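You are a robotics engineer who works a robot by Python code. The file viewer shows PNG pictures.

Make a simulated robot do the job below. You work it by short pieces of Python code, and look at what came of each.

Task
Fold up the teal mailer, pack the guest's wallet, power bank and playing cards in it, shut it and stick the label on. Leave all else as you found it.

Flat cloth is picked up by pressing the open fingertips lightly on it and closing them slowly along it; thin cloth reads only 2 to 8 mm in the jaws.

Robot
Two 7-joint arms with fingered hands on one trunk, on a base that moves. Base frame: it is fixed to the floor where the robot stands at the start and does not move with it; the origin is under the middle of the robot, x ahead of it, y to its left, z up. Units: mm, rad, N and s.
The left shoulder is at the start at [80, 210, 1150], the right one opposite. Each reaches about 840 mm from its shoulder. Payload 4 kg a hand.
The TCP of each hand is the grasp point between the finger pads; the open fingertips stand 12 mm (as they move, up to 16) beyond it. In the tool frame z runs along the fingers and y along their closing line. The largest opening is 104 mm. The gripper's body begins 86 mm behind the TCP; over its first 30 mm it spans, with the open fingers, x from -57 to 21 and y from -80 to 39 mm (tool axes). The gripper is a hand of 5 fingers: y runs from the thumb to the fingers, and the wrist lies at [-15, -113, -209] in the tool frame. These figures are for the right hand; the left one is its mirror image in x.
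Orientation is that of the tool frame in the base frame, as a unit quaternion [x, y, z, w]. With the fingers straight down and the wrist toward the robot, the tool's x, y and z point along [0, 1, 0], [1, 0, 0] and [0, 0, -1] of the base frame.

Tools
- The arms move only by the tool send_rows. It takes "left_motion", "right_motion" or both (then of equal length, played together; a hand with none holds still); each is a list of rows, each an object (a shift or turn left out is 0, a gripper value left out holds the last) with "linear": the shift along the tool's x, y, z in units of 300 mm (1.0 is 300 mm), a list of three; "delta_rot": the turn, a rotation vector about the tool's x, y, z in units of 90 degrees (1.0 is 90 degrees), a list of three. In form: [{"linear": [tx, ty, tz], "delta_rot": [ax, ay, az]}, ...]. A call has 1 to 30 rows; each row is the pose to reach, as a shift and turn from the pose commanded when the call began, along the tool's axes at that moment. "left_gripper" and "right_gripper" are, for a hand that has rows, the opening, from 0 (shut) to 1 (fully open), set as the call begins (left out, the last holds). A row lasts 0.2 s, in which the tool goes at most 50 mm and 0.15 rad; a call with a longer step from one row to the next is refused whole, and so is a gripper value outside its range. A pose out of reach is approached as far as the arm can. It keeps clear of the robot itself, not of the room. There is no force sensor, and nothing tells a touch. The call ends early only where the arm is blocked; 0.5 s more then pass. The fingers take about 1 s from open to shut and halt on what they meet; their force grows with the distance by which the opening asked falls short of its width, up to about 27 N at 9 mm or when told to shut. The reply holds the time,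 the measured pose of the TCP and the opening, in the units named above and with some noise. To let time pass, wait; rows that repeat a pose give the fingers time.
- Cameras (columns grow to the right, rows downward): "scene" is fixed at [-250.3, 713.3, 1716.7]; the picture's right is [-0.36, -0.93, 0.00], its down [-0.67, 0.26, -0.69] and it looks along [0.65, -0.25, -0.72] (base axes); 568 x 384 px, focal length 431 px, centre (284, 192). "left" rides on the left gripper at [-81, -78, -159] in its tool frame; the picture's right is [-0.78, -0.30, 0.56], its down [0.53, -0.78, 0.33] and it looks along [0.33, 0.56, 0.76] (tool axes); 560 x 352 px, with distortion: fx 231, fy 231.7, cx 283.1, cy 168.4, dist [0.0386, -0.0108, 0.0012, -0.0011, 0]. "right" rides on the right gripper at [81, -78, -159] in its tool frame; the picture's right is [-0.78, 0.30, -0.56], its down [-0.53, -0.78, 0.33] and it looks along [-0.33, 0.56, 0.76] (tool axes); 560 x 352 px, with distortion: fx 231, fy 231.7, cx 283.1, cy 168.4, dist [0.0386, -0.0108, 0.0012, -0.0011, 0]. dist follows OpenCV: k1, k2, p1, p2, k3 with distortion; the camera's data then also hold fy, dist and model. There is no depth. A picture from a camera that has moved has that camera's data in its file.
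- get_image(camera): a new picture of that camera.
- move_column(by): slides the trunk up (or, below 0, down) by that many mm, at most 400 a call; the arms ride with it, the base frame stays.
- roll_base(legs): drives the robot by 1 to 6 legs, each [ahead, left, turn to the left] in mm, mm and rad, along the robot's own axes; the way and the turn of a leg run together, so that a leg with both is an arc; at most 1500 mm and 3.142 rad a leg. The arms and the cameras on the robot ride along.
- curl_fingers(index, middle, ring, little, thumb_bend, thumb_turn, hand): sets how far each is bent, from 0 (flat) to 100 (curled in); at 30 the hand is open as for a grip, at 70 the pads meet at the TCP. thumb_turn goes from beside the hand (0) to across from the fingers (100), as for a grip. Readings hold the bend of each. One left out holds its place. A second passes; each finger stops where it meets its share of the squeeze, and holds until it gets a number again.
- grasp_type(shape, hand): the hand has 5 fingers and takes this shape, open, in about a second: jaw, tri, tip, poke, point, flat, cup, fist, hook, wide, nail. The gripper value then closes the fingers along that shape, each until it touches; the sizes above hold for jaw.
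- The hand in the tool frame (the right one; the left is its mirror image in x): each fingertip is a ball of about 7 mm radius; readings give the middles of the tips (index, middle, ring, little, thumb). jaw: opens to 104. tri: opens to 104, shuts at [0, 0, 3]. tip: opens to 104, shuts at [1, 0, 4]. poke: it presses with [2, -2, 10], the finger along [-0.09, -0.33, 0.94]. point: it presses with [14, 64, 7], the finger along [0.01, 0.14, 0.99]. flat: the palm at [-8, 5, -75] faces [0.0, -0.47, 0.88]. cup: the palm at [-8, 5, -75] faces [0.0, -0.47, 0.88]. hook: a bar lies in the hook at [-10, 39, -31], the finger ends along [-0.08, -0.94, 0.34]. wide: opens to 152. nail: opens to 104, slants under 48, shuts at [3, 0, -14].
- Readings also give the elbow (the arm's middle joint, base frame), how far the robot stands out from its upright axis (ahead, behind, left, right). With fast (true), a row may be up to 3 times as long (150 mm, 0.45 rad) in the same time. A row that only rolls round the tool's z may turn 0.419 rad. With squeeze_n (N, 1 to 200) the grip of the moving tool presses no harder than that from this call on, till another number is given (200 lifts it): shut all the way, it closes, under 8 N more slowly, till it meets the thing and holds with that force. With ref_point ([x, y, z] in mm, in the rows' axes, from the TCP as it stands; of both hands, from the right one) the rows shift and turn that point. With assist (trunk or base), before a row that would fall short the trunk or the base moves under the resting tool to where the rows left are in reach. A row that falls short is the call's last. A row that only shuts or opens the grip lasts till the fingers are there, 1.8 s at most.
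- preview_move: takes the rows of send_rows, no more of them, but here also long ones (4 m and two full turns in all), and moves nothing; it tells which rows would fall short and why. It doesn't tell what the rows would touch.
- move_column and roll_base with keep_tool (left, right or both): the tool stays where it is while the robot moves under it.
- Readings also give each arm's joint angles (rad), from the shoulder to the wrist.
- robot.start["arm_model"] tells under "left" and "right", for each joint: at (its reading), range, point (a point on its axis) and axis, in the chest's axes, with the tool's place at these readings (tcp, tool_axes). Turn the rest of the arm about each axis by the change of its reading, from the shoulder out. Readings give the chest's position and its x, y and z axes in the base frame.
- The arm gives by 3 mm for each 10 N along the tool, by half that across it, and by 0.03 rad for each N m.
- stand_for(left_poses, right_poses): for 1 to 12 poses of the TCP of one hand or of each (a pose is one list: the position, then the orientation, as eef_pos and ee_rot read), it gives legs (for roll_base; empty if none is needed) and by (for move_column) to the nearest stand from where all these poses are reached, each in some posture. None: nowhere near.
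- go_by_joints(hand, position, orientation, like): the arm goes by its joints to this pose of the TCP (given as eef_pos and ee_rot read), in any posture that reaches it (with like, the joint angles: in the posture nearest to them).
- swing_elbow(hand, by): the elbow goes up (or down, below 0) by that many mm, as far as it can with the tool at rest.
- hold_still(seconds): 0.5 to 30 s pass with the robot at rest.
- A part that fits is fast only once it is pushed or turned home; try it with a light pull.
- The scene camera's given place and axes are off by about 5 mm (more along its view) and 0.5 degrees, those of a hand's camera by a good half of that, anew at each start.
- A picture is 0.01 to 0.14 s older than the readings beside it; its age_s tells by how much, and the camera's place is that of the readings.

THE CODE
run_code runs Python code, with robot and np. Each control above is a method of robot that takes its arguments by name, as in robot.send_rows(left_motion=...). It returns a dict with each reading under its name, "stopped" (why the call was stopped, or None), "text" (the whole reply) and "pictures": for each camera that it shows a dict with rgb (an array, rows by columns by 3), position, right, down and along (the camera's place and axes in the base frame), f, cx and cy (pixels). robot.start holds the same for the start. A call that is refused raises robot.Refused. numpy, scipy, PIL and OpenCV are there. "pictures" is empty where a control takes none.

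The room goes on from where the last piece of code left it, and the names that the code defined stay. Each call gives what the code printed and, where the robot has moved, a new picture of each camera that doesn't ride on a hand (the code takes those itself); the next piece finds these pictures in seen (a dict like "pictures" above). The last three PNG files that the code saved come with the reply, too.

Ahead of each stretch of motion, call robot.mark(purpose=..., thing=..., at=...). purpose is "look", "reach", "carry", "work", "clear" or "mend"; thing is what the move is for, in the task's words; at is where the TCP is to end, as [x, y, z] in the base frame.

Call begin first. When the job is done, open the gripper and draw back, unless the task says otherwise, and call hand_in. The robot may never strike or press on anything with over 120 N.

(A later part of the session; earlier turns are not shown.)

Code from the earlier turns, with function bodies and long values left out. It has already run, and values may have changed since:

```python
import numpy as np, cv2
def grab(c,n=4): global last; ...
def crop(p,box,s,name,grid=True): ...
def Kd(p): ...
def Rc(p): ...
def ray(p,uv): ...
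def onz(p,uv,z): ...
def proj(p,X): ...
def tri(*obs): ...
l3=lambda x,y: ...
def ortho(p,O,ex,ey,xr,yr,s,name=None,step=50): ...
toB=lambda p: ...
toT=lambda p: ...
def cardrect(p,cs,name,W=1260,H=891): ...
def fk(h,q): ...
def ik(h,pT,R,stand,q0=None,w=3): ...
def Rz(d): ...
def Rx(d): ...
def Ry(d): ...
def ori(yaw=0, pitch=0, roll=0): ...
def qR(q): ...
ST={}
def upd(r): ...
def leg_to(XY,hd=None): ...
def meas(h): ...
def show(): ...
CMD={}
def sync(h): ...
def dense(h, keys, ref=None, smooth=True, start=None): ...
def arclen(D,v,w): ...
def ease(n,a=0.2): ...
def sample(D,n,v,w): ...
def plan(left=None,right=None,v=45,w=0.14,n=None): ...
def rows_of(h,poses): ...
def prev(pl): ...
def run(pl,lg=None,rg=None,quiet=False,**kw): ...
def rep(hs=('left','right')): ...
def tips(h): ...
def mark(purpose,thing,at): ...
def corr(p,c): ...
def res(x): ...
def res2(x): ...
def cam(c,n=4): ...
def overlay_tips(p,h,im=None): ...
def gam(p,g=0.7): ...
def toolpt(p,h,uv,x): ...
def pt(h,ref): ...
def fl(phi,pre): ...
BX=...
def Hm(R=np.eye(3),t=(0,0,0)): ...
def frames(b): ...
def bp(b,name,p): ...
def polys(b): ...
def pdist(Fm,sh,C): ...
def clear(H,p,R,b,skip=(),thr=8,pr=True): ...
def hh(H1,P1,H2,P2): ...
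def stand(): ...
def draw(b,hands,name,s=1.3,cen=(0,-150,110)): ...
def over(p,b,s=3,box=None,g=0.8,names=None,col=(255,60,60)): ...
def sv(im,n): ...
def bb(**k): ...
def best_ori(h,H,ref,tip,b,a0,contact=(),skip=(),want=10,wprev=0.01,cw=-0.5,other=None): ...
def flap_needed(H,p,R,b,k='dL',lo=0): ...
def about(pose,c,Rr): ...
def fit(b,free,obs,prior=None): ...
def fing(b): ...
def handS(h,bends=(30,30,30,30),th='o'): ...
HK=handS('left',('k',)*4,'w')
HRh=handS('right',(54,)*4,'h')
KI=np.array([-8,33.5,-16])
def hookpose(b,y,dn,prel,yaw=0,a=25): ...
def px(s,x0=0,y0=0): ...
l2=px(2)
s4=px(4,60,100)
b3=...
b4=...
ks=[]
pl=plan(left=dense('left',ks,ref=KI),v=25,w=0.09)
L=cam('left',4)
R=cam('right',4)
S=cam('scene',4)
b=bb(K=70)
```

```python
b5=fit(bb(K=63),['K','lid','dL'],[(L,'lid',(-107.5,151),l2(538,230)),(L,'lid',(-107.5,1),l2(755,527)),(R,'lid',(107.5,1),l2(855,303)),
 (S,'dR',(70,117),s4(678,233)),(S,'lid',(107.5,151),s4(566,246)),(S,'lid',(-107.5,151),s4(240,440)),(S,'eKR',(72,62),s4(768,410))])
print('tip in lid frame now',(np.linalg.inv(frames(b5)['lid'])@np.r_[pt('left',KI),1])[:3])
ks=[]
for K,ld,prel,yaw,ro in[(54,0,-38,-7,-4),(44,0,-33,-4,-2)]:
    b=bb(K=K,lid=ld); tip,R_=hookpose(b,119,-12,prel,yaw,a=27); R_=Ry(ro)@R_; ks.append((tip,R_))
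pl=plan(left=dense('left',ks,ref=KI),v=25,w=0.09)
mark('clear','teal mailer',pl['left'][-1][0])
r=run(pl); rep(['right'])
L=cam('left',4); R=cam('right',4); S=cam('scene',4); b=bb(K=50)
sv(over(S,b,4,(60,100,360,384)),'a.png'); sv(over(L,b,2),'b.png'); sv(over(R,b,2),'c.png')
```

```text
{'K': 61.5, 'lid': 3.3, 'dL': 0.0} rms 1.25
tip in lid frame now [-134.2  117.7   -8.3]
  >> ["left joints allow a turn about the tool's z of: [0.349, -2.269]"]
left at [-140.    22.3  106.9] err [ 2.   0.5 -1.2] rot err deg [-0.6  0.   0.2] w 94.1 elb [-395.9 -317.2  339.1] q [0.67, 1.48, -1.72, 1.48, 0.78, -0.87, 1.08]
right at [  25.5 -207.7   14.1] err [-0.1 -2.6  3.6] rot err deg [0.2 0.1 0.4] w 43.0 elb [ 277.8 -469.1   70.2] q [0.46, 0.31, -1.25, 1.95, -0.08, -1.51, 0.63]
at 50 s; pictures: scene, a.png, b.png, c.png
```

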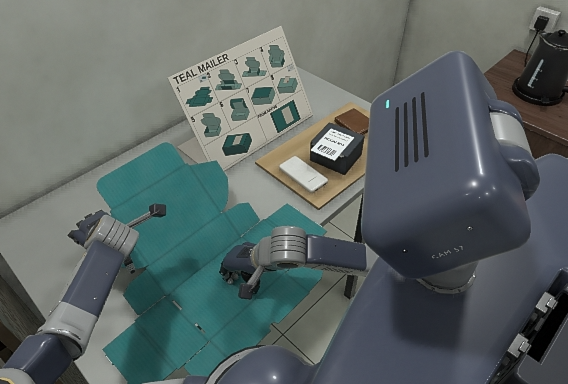

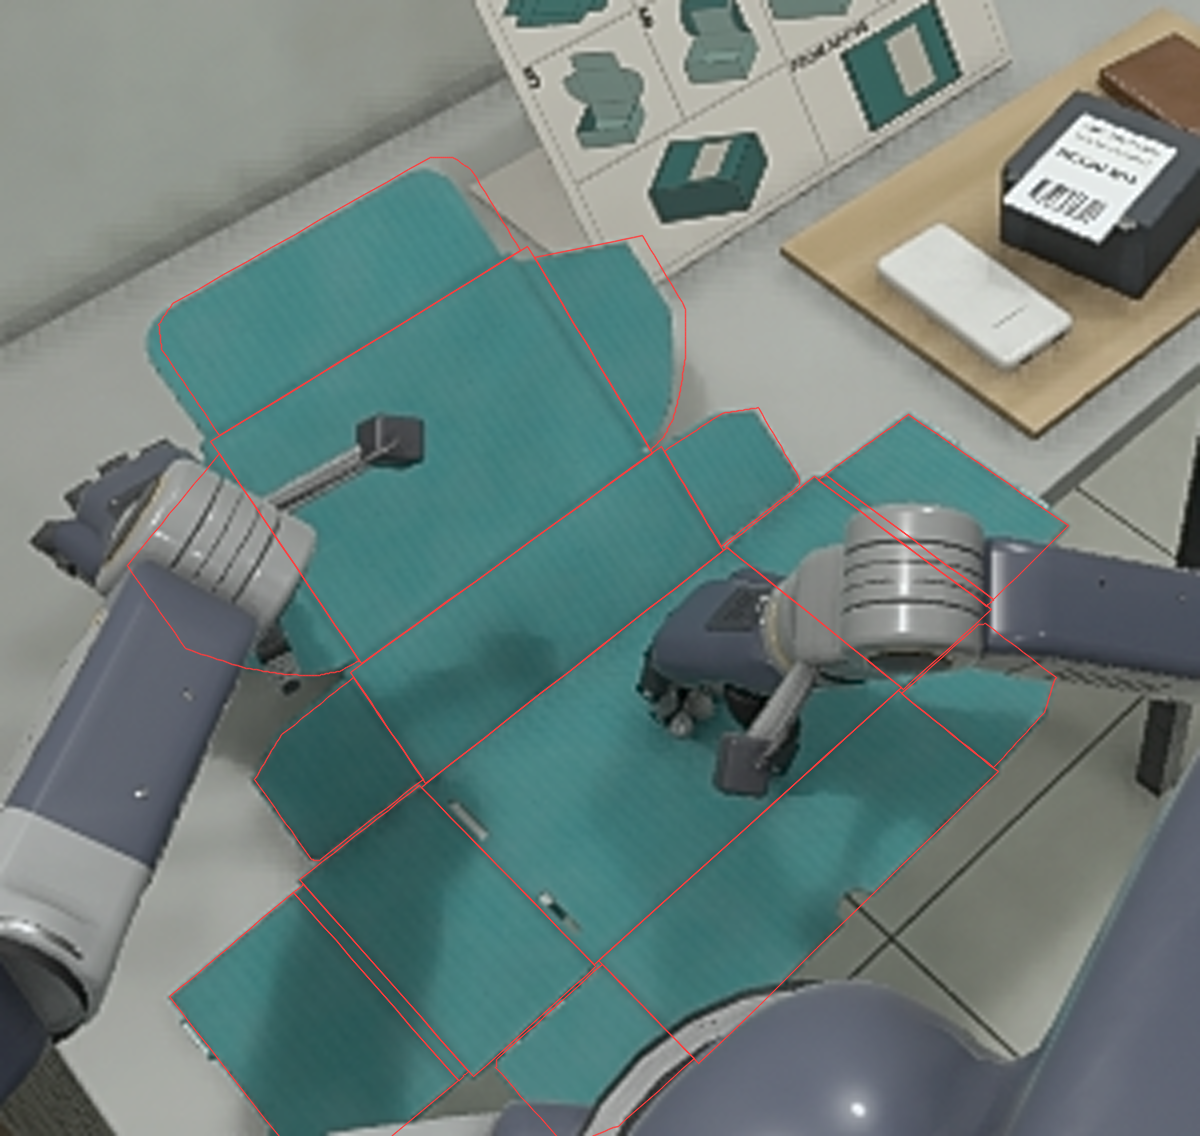

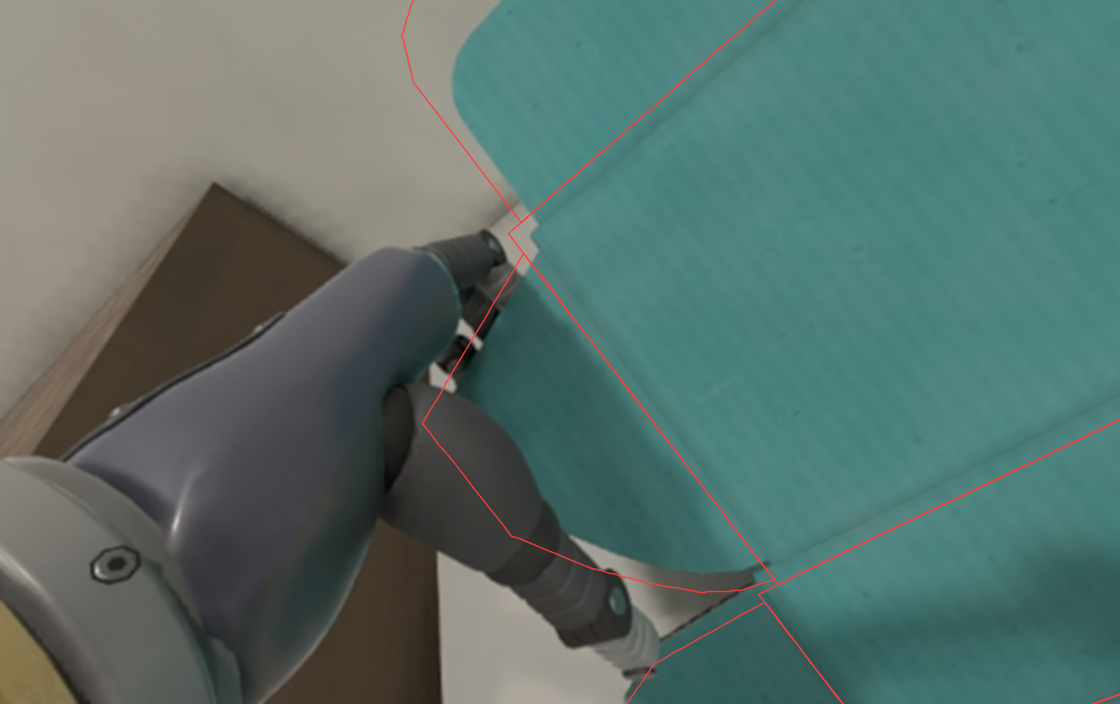

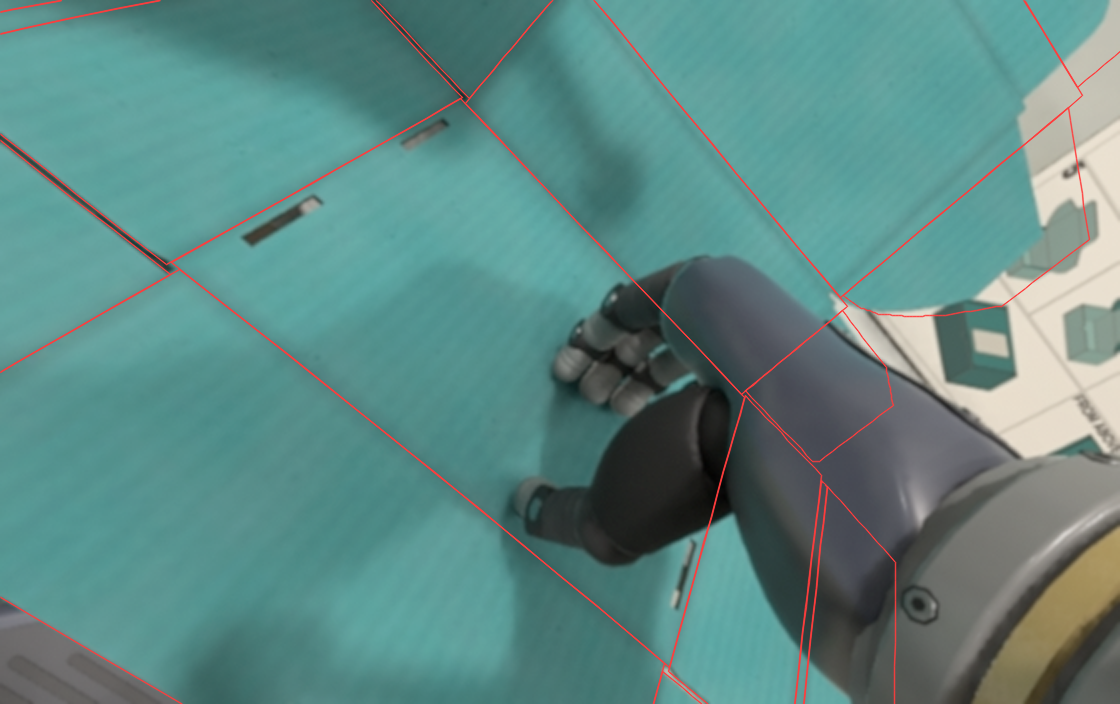

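```python
b6=fit(bb(K=43),['K','lid'],[(L,'lid',(-107.5,151),l2(530,230)),(L,'lid',(-107.5,1),l2(768,563)),(R,'lid',(107.5,1),l2(833,295)),(R,'lid',(107.5,151),l2(1023,108)),
 (S,'dR',(70,117),s4(627,241)),(S,'lid',(107.5,151),s4(511,254)),(S,'lid',(-107.5,151),s4(200,446)),(S,'eKR',(72,62),s4(753,408))])
print('tip in lid frame now',(np.linalg.inv(frames(b6)['lid'])@np.r_[pt('left',KI),1])[:3])
ks=[]
for K,ld,prel,yaw,ro in[(35,0,-28,-2,0),(26,0,-23,0,0)]:
    b=bb(K=K,lid=ld); tip,R_=hookpose(b,121,-13,prel,yaw,a=27); R_=Ry(ro)@R_; ks.append((tip,R_))
pl=plan(left=dense('left',ks,ref=KI),v=25,w=0.09)
mark('clear','teal mailer',pl['left'][-1][0])
r=run(pl); rep(['right'])
L=cam('left',4); R=cam('right',4); S=cam('scene',4); b=bb(K=35)
sv(over(S,b,4,(60,100,360,384)),'a.png'); sv(over(L,b,2),'b.png'); sv(over(R,b,2),'c.png')
```

```text
{'K': 43.1, 'lid': -1.4} rms 0.8
tip in lid frame now [-132.6  118.9   -7.7]
  >> ["left joints allow a turn about the tool's z of: [1.396, -1.571]"]
left at [-138.3   55.4   60.3] err [2.8 2.3 0.5] rot err deg [-0.3 -0.   0.1] w 94.1 elb [-357.6 -286.9  324.8] q [0.49, 1.44, -1.74, 1.17, 0.96, -0.88, 0.94]
right at [  26.  -207.2   14.2] err [ 0.5 -2.1  3.7] rot err deg [0.3 0.2 0.2] w 41.9 elb [ 280.8 -466.1   73.7] q [0.46, 0.32, -1.25, 1.95, -0.07, -1.51, 0.63]
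at 51 s; pictures: scene, a.png, b.png, c.png
```

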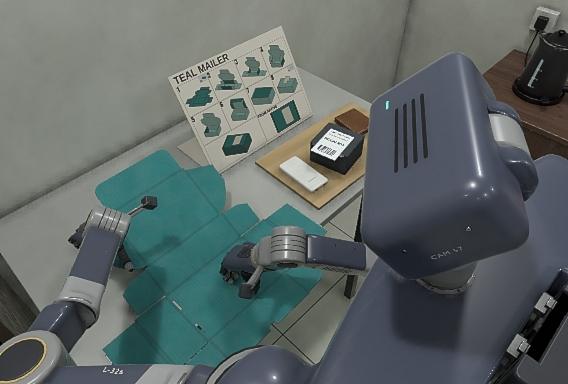

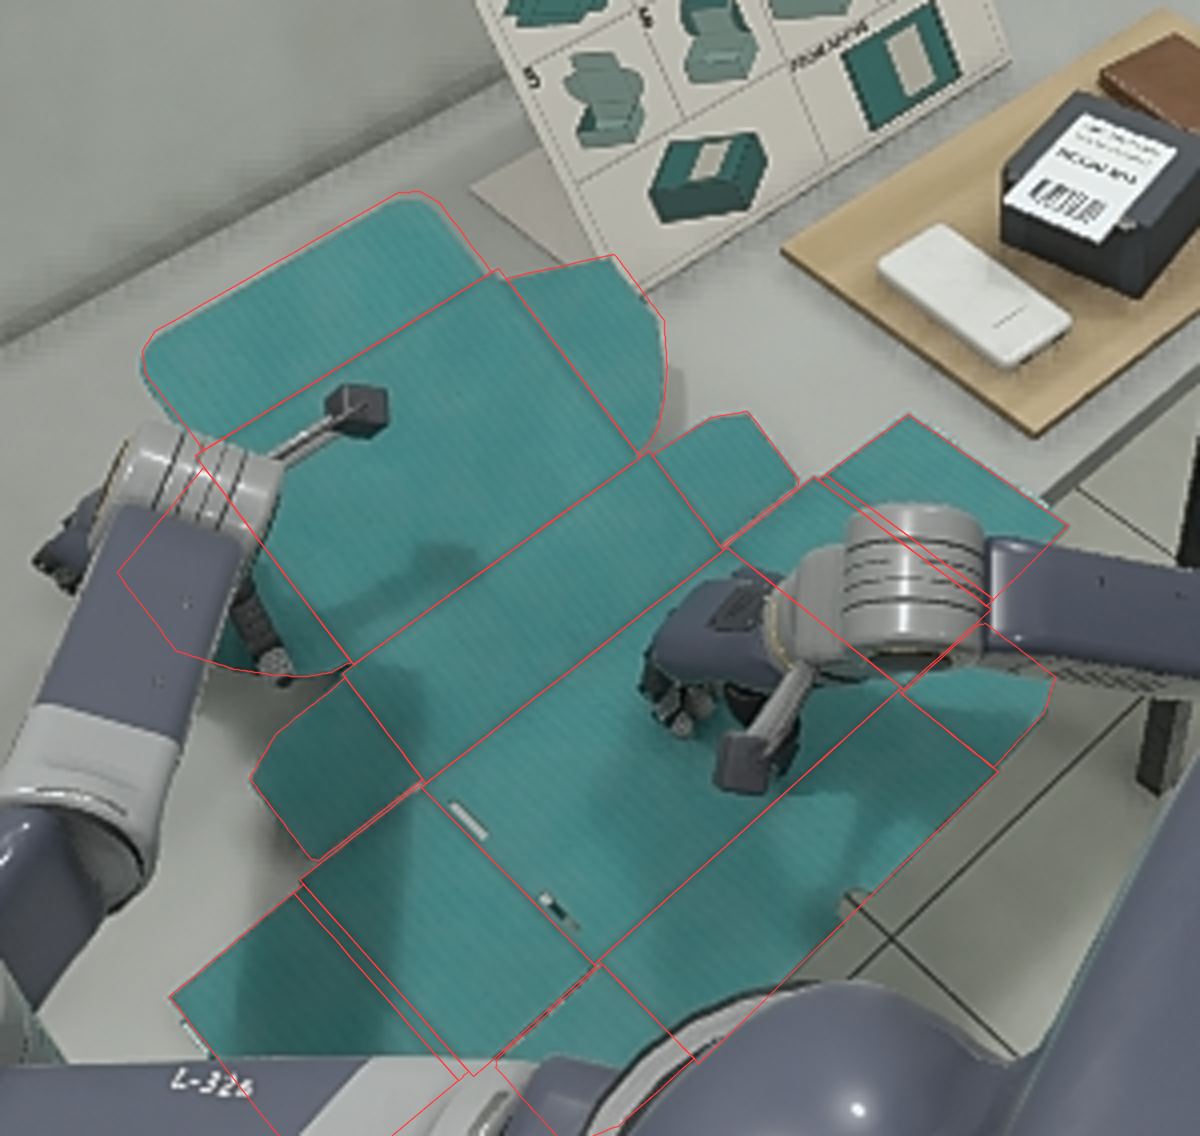

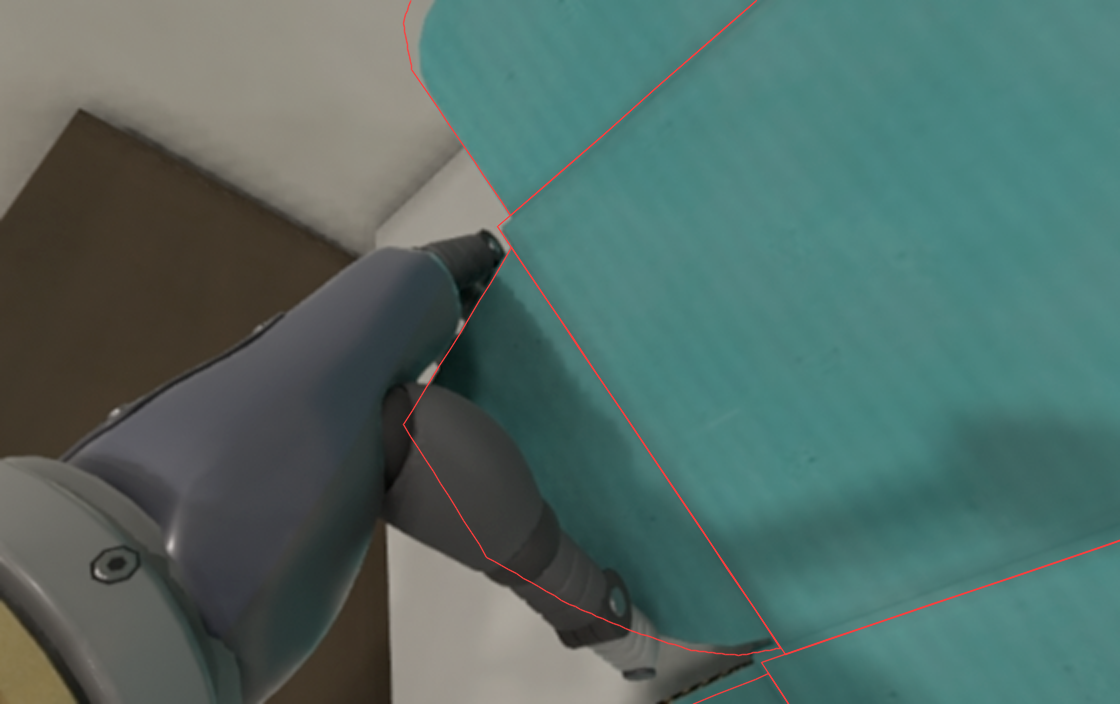

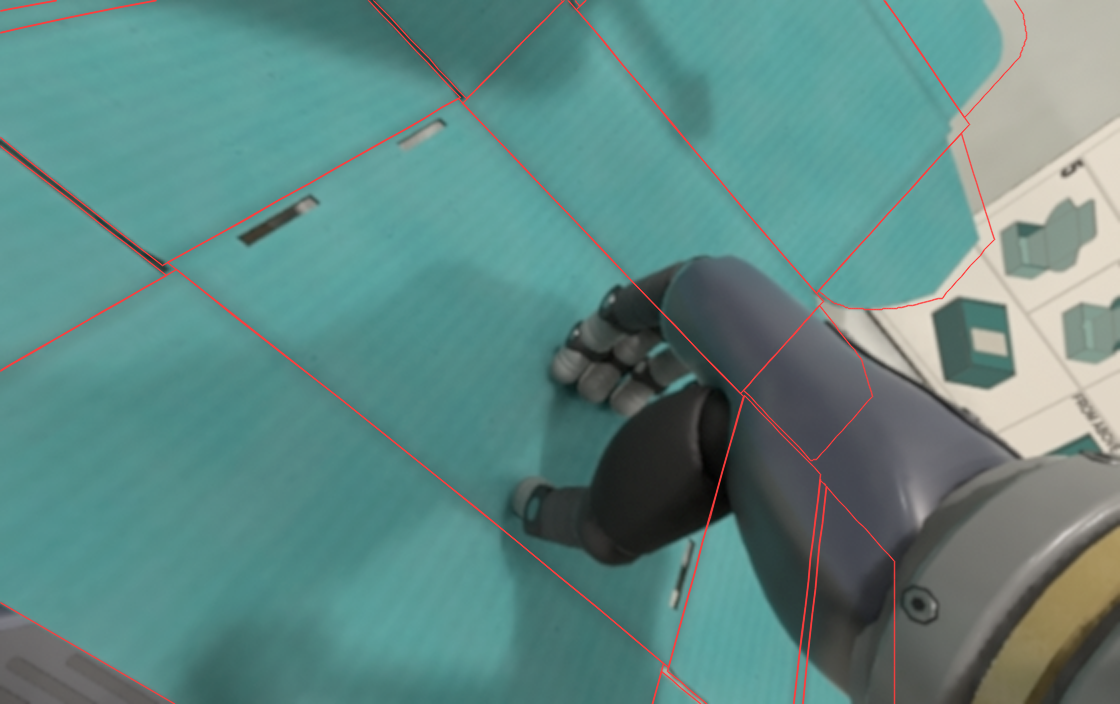

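```python
BX.update(K=35.5,lid=-3.5); sync('left')
HT=handS('left',(15,)*4,'c'); TC=np.array([0,-8,3.])
HOLD3=(np.array([62,-143,10.]),ori(88,0))
def fpose(F,r_,dn,pitch,yaw,X=-80):
    b=bb(F=F); return bp(b,'F',(-(X-BX['x']),r_,dn)),ori(yaw,pitch)
q0=np.array([0.3,0.2,-0.5,2,0,-.5,0])
for F,r_,dn,pitch,yaw in[(0,100,-20,45,-28),(0,62,-16,45,-28),(30,62,-12,42,-28),(60,62,-10,38,-28),(90,62,-9,34,-26),(130,62,-9,28,-24),(172,62,-9,24,-22)]:
    tip,R_=fpose(F,r_,dn,pitch,yaw); p=tip-R_@TC; b=bb(F=F)
    q0,e,pts=ik('left',p,R_,stand(),q0); print(F,tip,clear(HT,p,R_,b,thr=15),'|',q0.round(2).tolist(),round(e),pts[3],pts[5],hh(HT,(p,R_),HRh,HOLD3),clear(HRh,*HOLD3,b,skip=('floor',),thr=15))
draw(b,[(HT,(p,R_),(200,0,0)),(HRh,HOLD3,(0,0,200))],'c.png',cen=(-20,-200,130))
ks=[hookpose(bb(K=27,lid=0),155,-14,-24,0,27),hookpose(bb(K=40,lid=0),170,30,-28,0,45),([-190,-90,210],ori(-15,22)),([-130,-290,110],ori(-25,38))]
plL=dense('left',ks,ref=KI)
plR=dense('right',[(meas('right')[0]+[2,4,18],None),([58,-150,32],ori(75,0)),([62,-143,24],ori(88,0))])
pl=plan(left=plL,right=plR); prev(pl)
for P_,Q_ in zip(pl['left'],pl['right']): print(P_[0],clear(HK,*P_,BX),hh(HK,P_,HRh,Q_)[0])
```

```text
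0 [ -77.  -351.9  -18.5]  | [-0.74, -0.98, -0.02, 1.95, 0.55, 0.53, -0.46] 0 [-374.2 -730.6  210. ] [-195.6 -543.1   57. ] (154, np.str_('middle3'), np.str_('index1')) K:11(little3) table:-2(index3)
0 [ -77.6 -313.9  -14.5] F:-2(thumb2) eFL:8(thumb2) | [-0.12, -0.87, 0.01, 1.96, -0.87, 0.49, 0.76] 0 [-227.7 -779.   181.4] [-196.2 -505.2   61. ] (121, np.str_('index3'), np.str_('index1')) K:11(little3) table:-2(index3)
30 [ -77.7 -311.6   22.1] F:3(thumb3) eFL:14(thumb2) | [-0.24, -0.92, 0.03, 2.14, -1.06, 0.31, 1.01] 0 [-256.2 -781.5  192.2] [-194.3 -499.1  109.2] (115, np.str_('index3'), np.str_('palm')) K:11(little3) table:-2(index3)
60 [ -78.  -291.6   50.2] F:1(thumb3) | [-0.19, -0.83, 0.03, 2.27, 1.17, -0.34, -1.21] 0 [-241.4 -769.1  171.6] [-191.6 -473.2  152.5] (99, np.str_('index3'), np.str_('palm')) K:11(little3) table:-2(index3)
90 [ -78.5 -260.9   63.5] F:-0(thumb3) | [-0.16, -0.65, 0.01, 2.31, 0.59, -0.52, -0.62] 0 [-230.  -732.5  132.1] [-182.4 -439.5  180.5] (81, np.str_('index3'), np.str_('palm')) K:11(little3) table:-2(index3)
130 [ -79.2 -218.9   54.8] F:-0(thumb3) | [-0.23, -0.38, 0.04, 2.24, 0.31, -0.75, -0.31] 0 [-226.7 -665.6   88.6] [-171.3 -388.9  192.7] (62, np.str_('index3'), np.str_('palm')) K:11(little3) table:-2(index3)
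172 [ -79.7 -191.8   19. ] floor:9(thumb3) F:-0(thumb3) table:11(thumb3) | [-0.27, -0.27, 0.06, 2.09, 0.23, -0.78, -0.24] 0 [-223.1 -634.5   75.8] [-162.  -355.5  170. ] (57, np.str_('index3'), np.str_('ring1')) F:15(index3) K:11(little3) table:-2(index3)
preview 14 rows: every row is in reach
left fingertips at the last pose, as now bent (base frame): [[139.0, 721.0, 949.0], [147.0, 739.0, 946.0], [139.0, 758.0, 946.0], [122.0, 776.0, 952.0], [62.0, 729.0, 873.0]]
right fingertips at the last pose, as now bent (base frame): [[336.0, 629.0, 861.0], [352.0, 634.0, 861.0], [366.0, 641.0, 865.0], [381.0, 648.0, 877.0], [363.0, 577.0, 862.0]]
[-140.1   76.7   70.1] dL:4(thumb3) 183
[-145.2   78.8   99. ]  194
[-151.3   63.7  135.9]  203
[-161.7   35.2  164.6]  191
[-177.2   -3.7  174.2]  183
[-190.8  -44.1  179.7]  180
[-201.1  -85.7  182.5]  188
[-203.9 -128.5  181.2]  206
[-199.8 -169.9  170.9]  211
[-191.  -207.9  152.9]  201
[-178.4 -242.1  130.2]  195
[-164.1 -270.8  106.6]  192
[-152.2 -290.1   88.5]  191
[-144.2 -301.6   76.8]  192
at 51 s; pictures: scene, c.png
```

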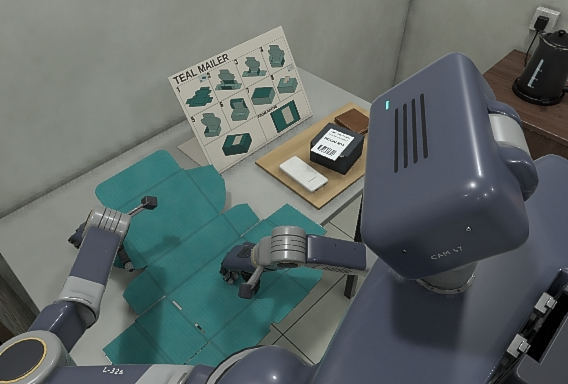

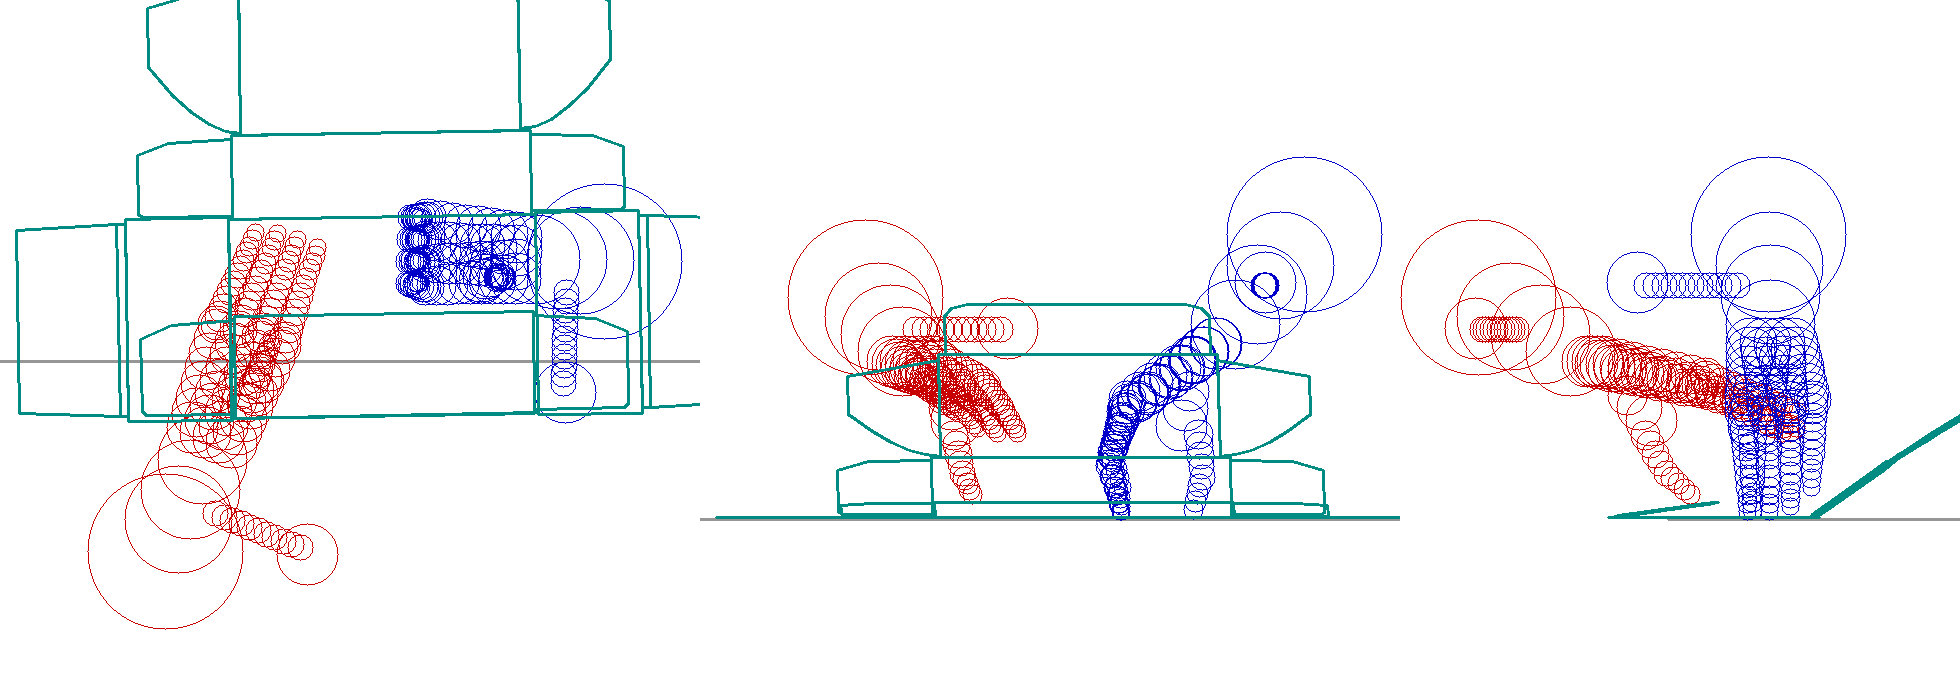

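```python
HOLD3=(np.array([80,-143,10.]),ori(88,0))
ks=[hookpose(bb(K=27,lid=0),157,-16,-24,0,27),hookpose(bb(K=40,lid=0),172,28,-28,0,45),([-190,-90,205],ori(-22,18)),([-105,-300,125],ori(-45,36))]
pl=plan(left=dense('left',ks,ref=KI),right=dense('right',[(meas('right')[0]+[2,4,18],None),([72,-150,34],ori(72,0)),([80,-143,22],ori(88,0)),HOLD3]))
print(min(hh(HK,P_,HRh,Q_)[0] for P_,Q_ in zip(pl['left'],pl['right'])),[clear(HRh,*Q_,BX,skip=('floor',)) for Q_ in pl['right'][-6:]])
mark('reach','teal mailer',pl['left'][-1][0])
r=run(pl)
r=upd(robot.curl_fingers(hand='left',index=15,middle=15,ring=15,little=15,thumb_bend=70,thumb_turn=100)); print(ST['left_fingertips'],ST['left_bend'])
print(tips('right'))
L=cam('left',4); R=cam('right',4); S=cam('scene',4)
sv(over(S,BX,4,(60,100,360,384)),'a.png'); sv(over(overlay_tips(L,'left'),BX,2),'b.png'); sv(over(R,BX,2),'c.png')
```

```text
182 ['', '', '', '', '', 'oR:7(thumb3) table:-2(index3)']
  >> ["left joints allow a turn about the tool's z of: [0.698, 0.0]", "right joints allow a turn about the tool's z of: [2.443, -2.269]"]
left at [-123.1 -307.7   88.4] err [ 0.1 -0.8 -4. ] rot err deg [-0.  -0.1 -0.1] w 94.1 elb [-480.3 -629.2  327. ] q [1.84, 1.41, -2.53, 2.3, 0.69, 0.23, 0.02]
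right at [  79.  -144.    14.1] err [-1.  -1.   4.1] rot err deg [0.3 0.2 0.4] w 41.1 elb [ 352.8 -375.6  142.4] q [0.59, 0.79, -1.09, 1.43, 1.24, -1.43, -0.99]
[[-6.4, 52.9, -2.1], [11.2, 73.2, -1.0], [29.7, 63.2, -4.4], [56.8, 36.7, -20.1], [-0.5, -8.1, 3.0]] [37.0, 22.0, 28.0, 47.0, 73.0, 100.0]
[[  51.2 -150.2    9.9]
 [  51.7 -132.4   11. ]
 [  50.7 -117.1   15.1]
 [  50.3 -100.9   26.8]
 [ 107.6 -145.2   10.9]]
at 56 s; pictures: scene, a.png, b.png, c.png
```

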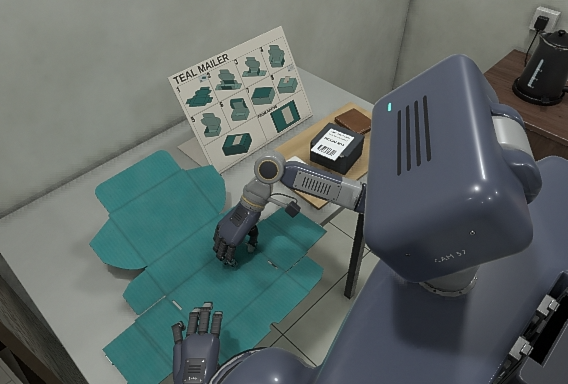

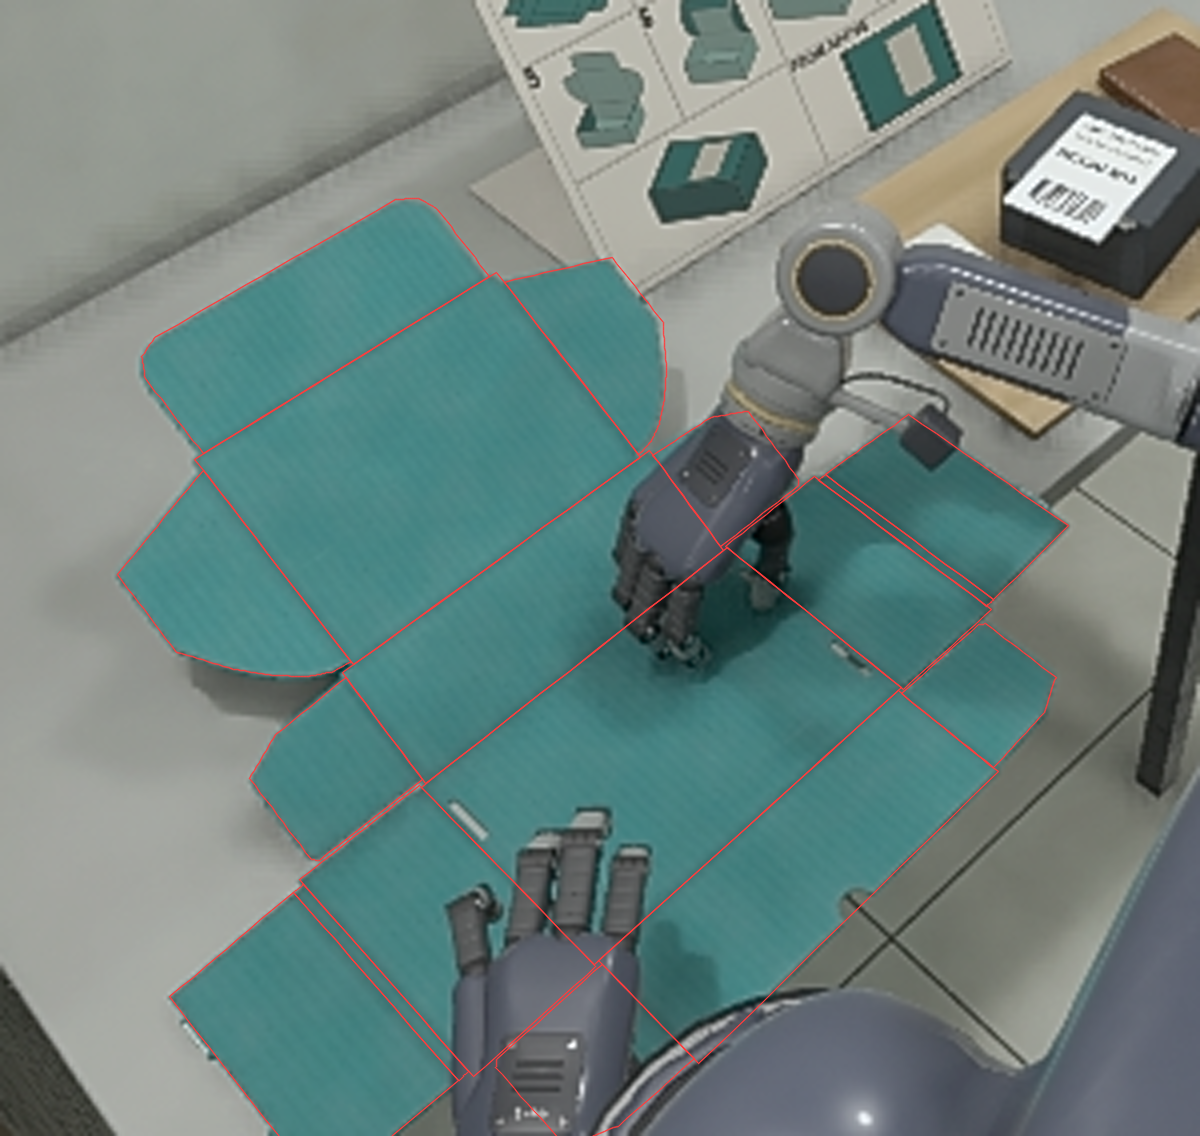

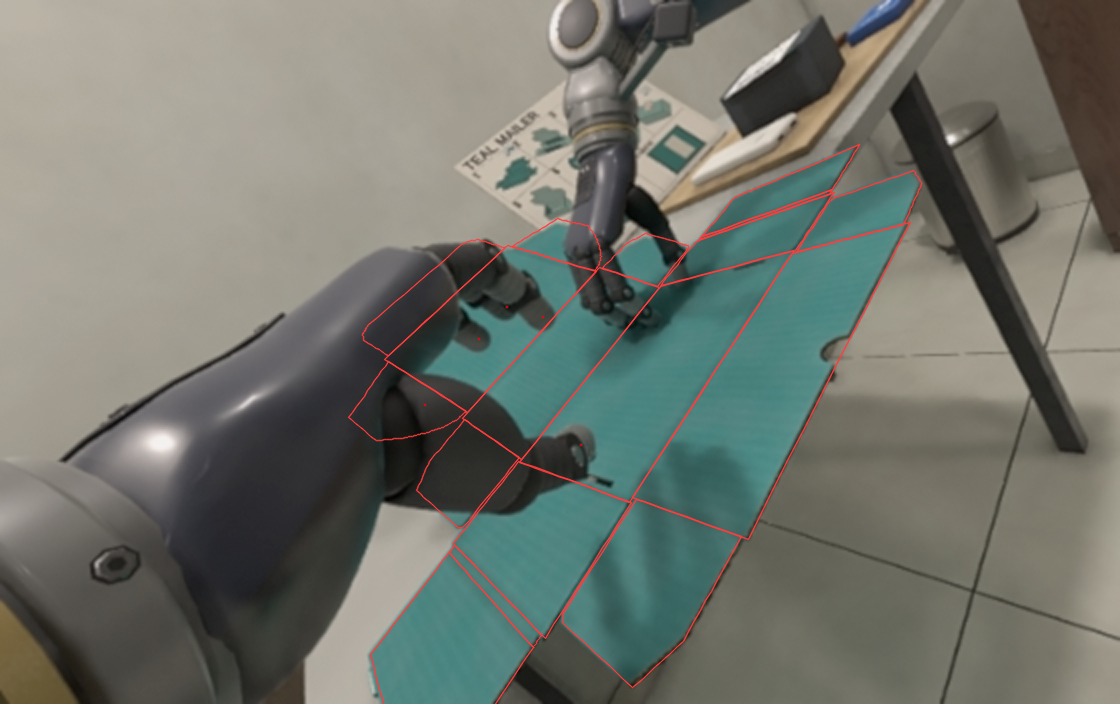

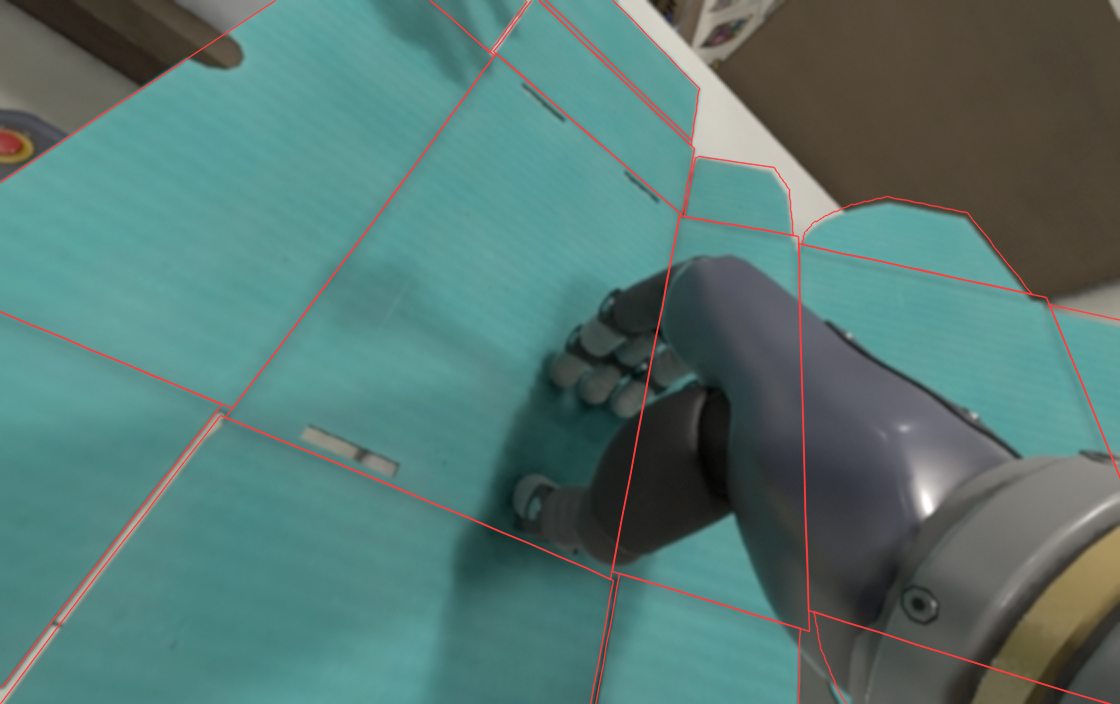

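```python
sync('left')
ks1=[fpose(0,108,30,42,-45,-98),fpose(0,104,-14,46,-45,-98),fpose(0,85,-21,46,-45,-94),fpose(0,62,-16,46,-45,-88)]
ks2=[fpose(F,62,dn,pi,yw,-88) for F,dn,pi,yw in[(15,-13,45,-45),(30,-11,43,-45),(50,-10,40,-44),(70,-9,37,-43),(90,-9,34,-42),(110,-9,31,-40),(130,-9,28,-38),(150,-9,26,-36),(172,-9,24,-34)]]
pl=plan(left=dense('left',ks1+ks2,ref=TC),v=28); prev(pl)
print(min(hh(HT,P_,HRh,meas('right'))[0] for P_ in pl['left']))
for P_ in pl['left'][:8]: print(P_[0],clear(HT,*P_,BX))
```

```text
preview 16 rows: left hand would fall short: row 1, 2, 3, 4, 5, 6, 7, 8, 9, 10, 11 (row 1: joint 1, 3 at its end (1 is at the shoulder); short by 7.0 mm and 0.0 rad; another posture of the arm reaches the last pose; with assist the robot looks for a place from which the rows are in reach)
left fingertips at the last pose, as now bent (base frame): [[299.0, 708.0, 892.0], [320.0, 722.0, 899.0], [313.0, 742.0, 898.0], [288.0, 774.0, 902.0], [247.0, 723.0, 862.0]]
67
[-116.5 -318.3   83.7] 
[-107.7 -332.6   75.6] 
[ -97.8 -348.3   61.8] 
[ -92.1 -357.4   38.5] 
[ -92.3 -356.4   12.2] 
[ -91.2 -346.2   -9.4] 
[ -85.5 -320.8  -10.3] F:5(thumb2) eFL:7(thumb3)
[ -83.1 -312.7    9.2] F:-9(thumb3) eFL:-1(thumb2)
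at 56 s; pictures: scene
```

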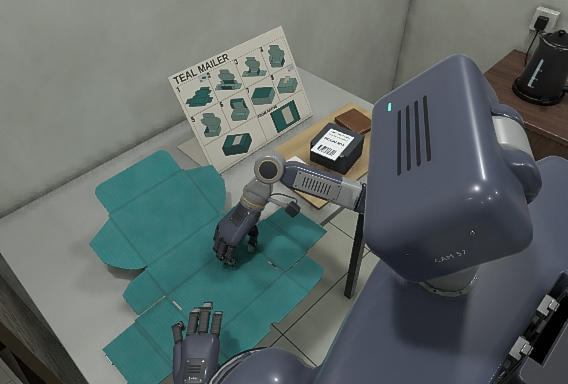

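```python
mark('reach','teal mailer',meas('left')[0]+[0,-110,0])
r=upd(robot.roll_base(legs=[[-110,0,0]],keep_tool='right')); print(r['stopped'],[l for l in r['text'].split('\n') if l.split(':')[0] not in robot.start]); show()
sync('left'); sync('right'); print(ST['left_fingertips'],ST['left_bend'])
ks1=[fpose(0,112,8,44,-45,-100),fpose(0,98,-19,46,-45,-97),fpose(0,80,-20,46,-45,-93),fpose(0,62,-16,46,-45,-88)]
pl=plan(left=dense('left',ks1+ks2,ref=TC),v=28); prev(pl)
for P_ in pl['left'][:9]: print(P_[0],clear(HT,*P_,BX))
```

```text
None []
base [   8.7 -724.3] -0.33 chest z 357.9
left [-124.1 -417.9   87.9] w 68.8 elb [-482.1 -740.4  328.9] q [1.841, 1.415, -2.531, 2.297, 0.689, 0.23, 0.023]
right [  79.8 -144.1   12.7] w 42.7 elb [ 311.2 -409.3  197.4] q [0.288, 1.042, -0.937, 0.831, 1.374, -1.374, -1.243]
[[-8.1, 78.7, -8.4], [10.7, 84.5, -2.9], [29.8, 80.3, -8.5], [50.5, 67.1, -26.7], [-0.7, -3.7, -0.4]] [15.0, 15.0, 15.0, 14.0, 74.0, 100.0]
preview 15 rows: every row is in reach
left fingertips at the last pose, as now bent (base frame): [[322.0, 699.0, 907.0], [331.0, 717.0, 904.0], [328.0, 737.0, 908.0], [313.0, 760.0, 918.0], [250.0, 719.0, 865.0]]
[-117.4 -408.2   78.6] 
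[-109.5 -395.9   65. ] 
[-101.5 -381.1   46.4] 
[ -95.4 -366.    24.2] 
[ -92.8 -354.6   -0.7] 
[ -88.5 -332.3  -10.6] 
[ -83.2 -312.    -1.3] F:-8(thumb2) eFL:-5(thumb2)
[ -83.  -310.1   25.9] F:8(thumb3)
[ -83.  -296.7   49.8]
at 59 s; pictures: scene
```

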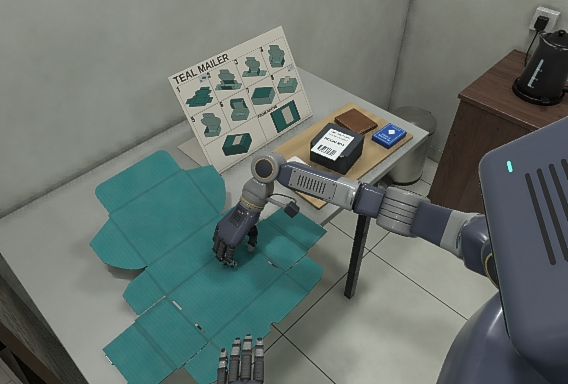

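```python
TC=np.array([-0.7,-3.7,-0.4])
pl=plan(left=dense('left',ks1+ks2,ref=TC),v=24)
n=len(pl['left']); pr=(CMD['right'][0]+[0,0,-3.5],CMD['right'][1]); pl['right']=[pr]*n
mark('work','teal mailer',pl['left'][-1][0])
r=run(pl)
L=cam('left',4); R=cam('right',4); S=cam('scene',4); b=bb(F=172)
sv(over(S,b,4,(60,100,360,384)),'a.png'); sv(over(L,b,2),'b.png'); sv(over(R,b,2),'c.png')
```

```text
>> ["left joints allow a turn about the tool's z of: [0.349, -2.443]", "right joints allow a turn about the tool's z of: [3.316, -0.524]"]
left at [ -83.4 -189.    21.2] err [ 2.9 -0.4  1. ] rot err deg [-0.  -0.2 -0.1] w 73.1 elb [-405.3 -561.4  161.6] q [1.08, 0.85, -1.74, 1.71, 0.62, -0.48, 0.24]
right at [  79.  -141.5   13.8] err [-0.8  2.7  4.6] rot err deg [0.1 0.2 0. ] w 43.9 elb [ 311.2 -409.3  197.4] q [0.29, 1.04, -0.93, 0.83, 1.38, -1.37, -1.25]
at 64 s; pictures: scene, a.png, b.png, c.png
```

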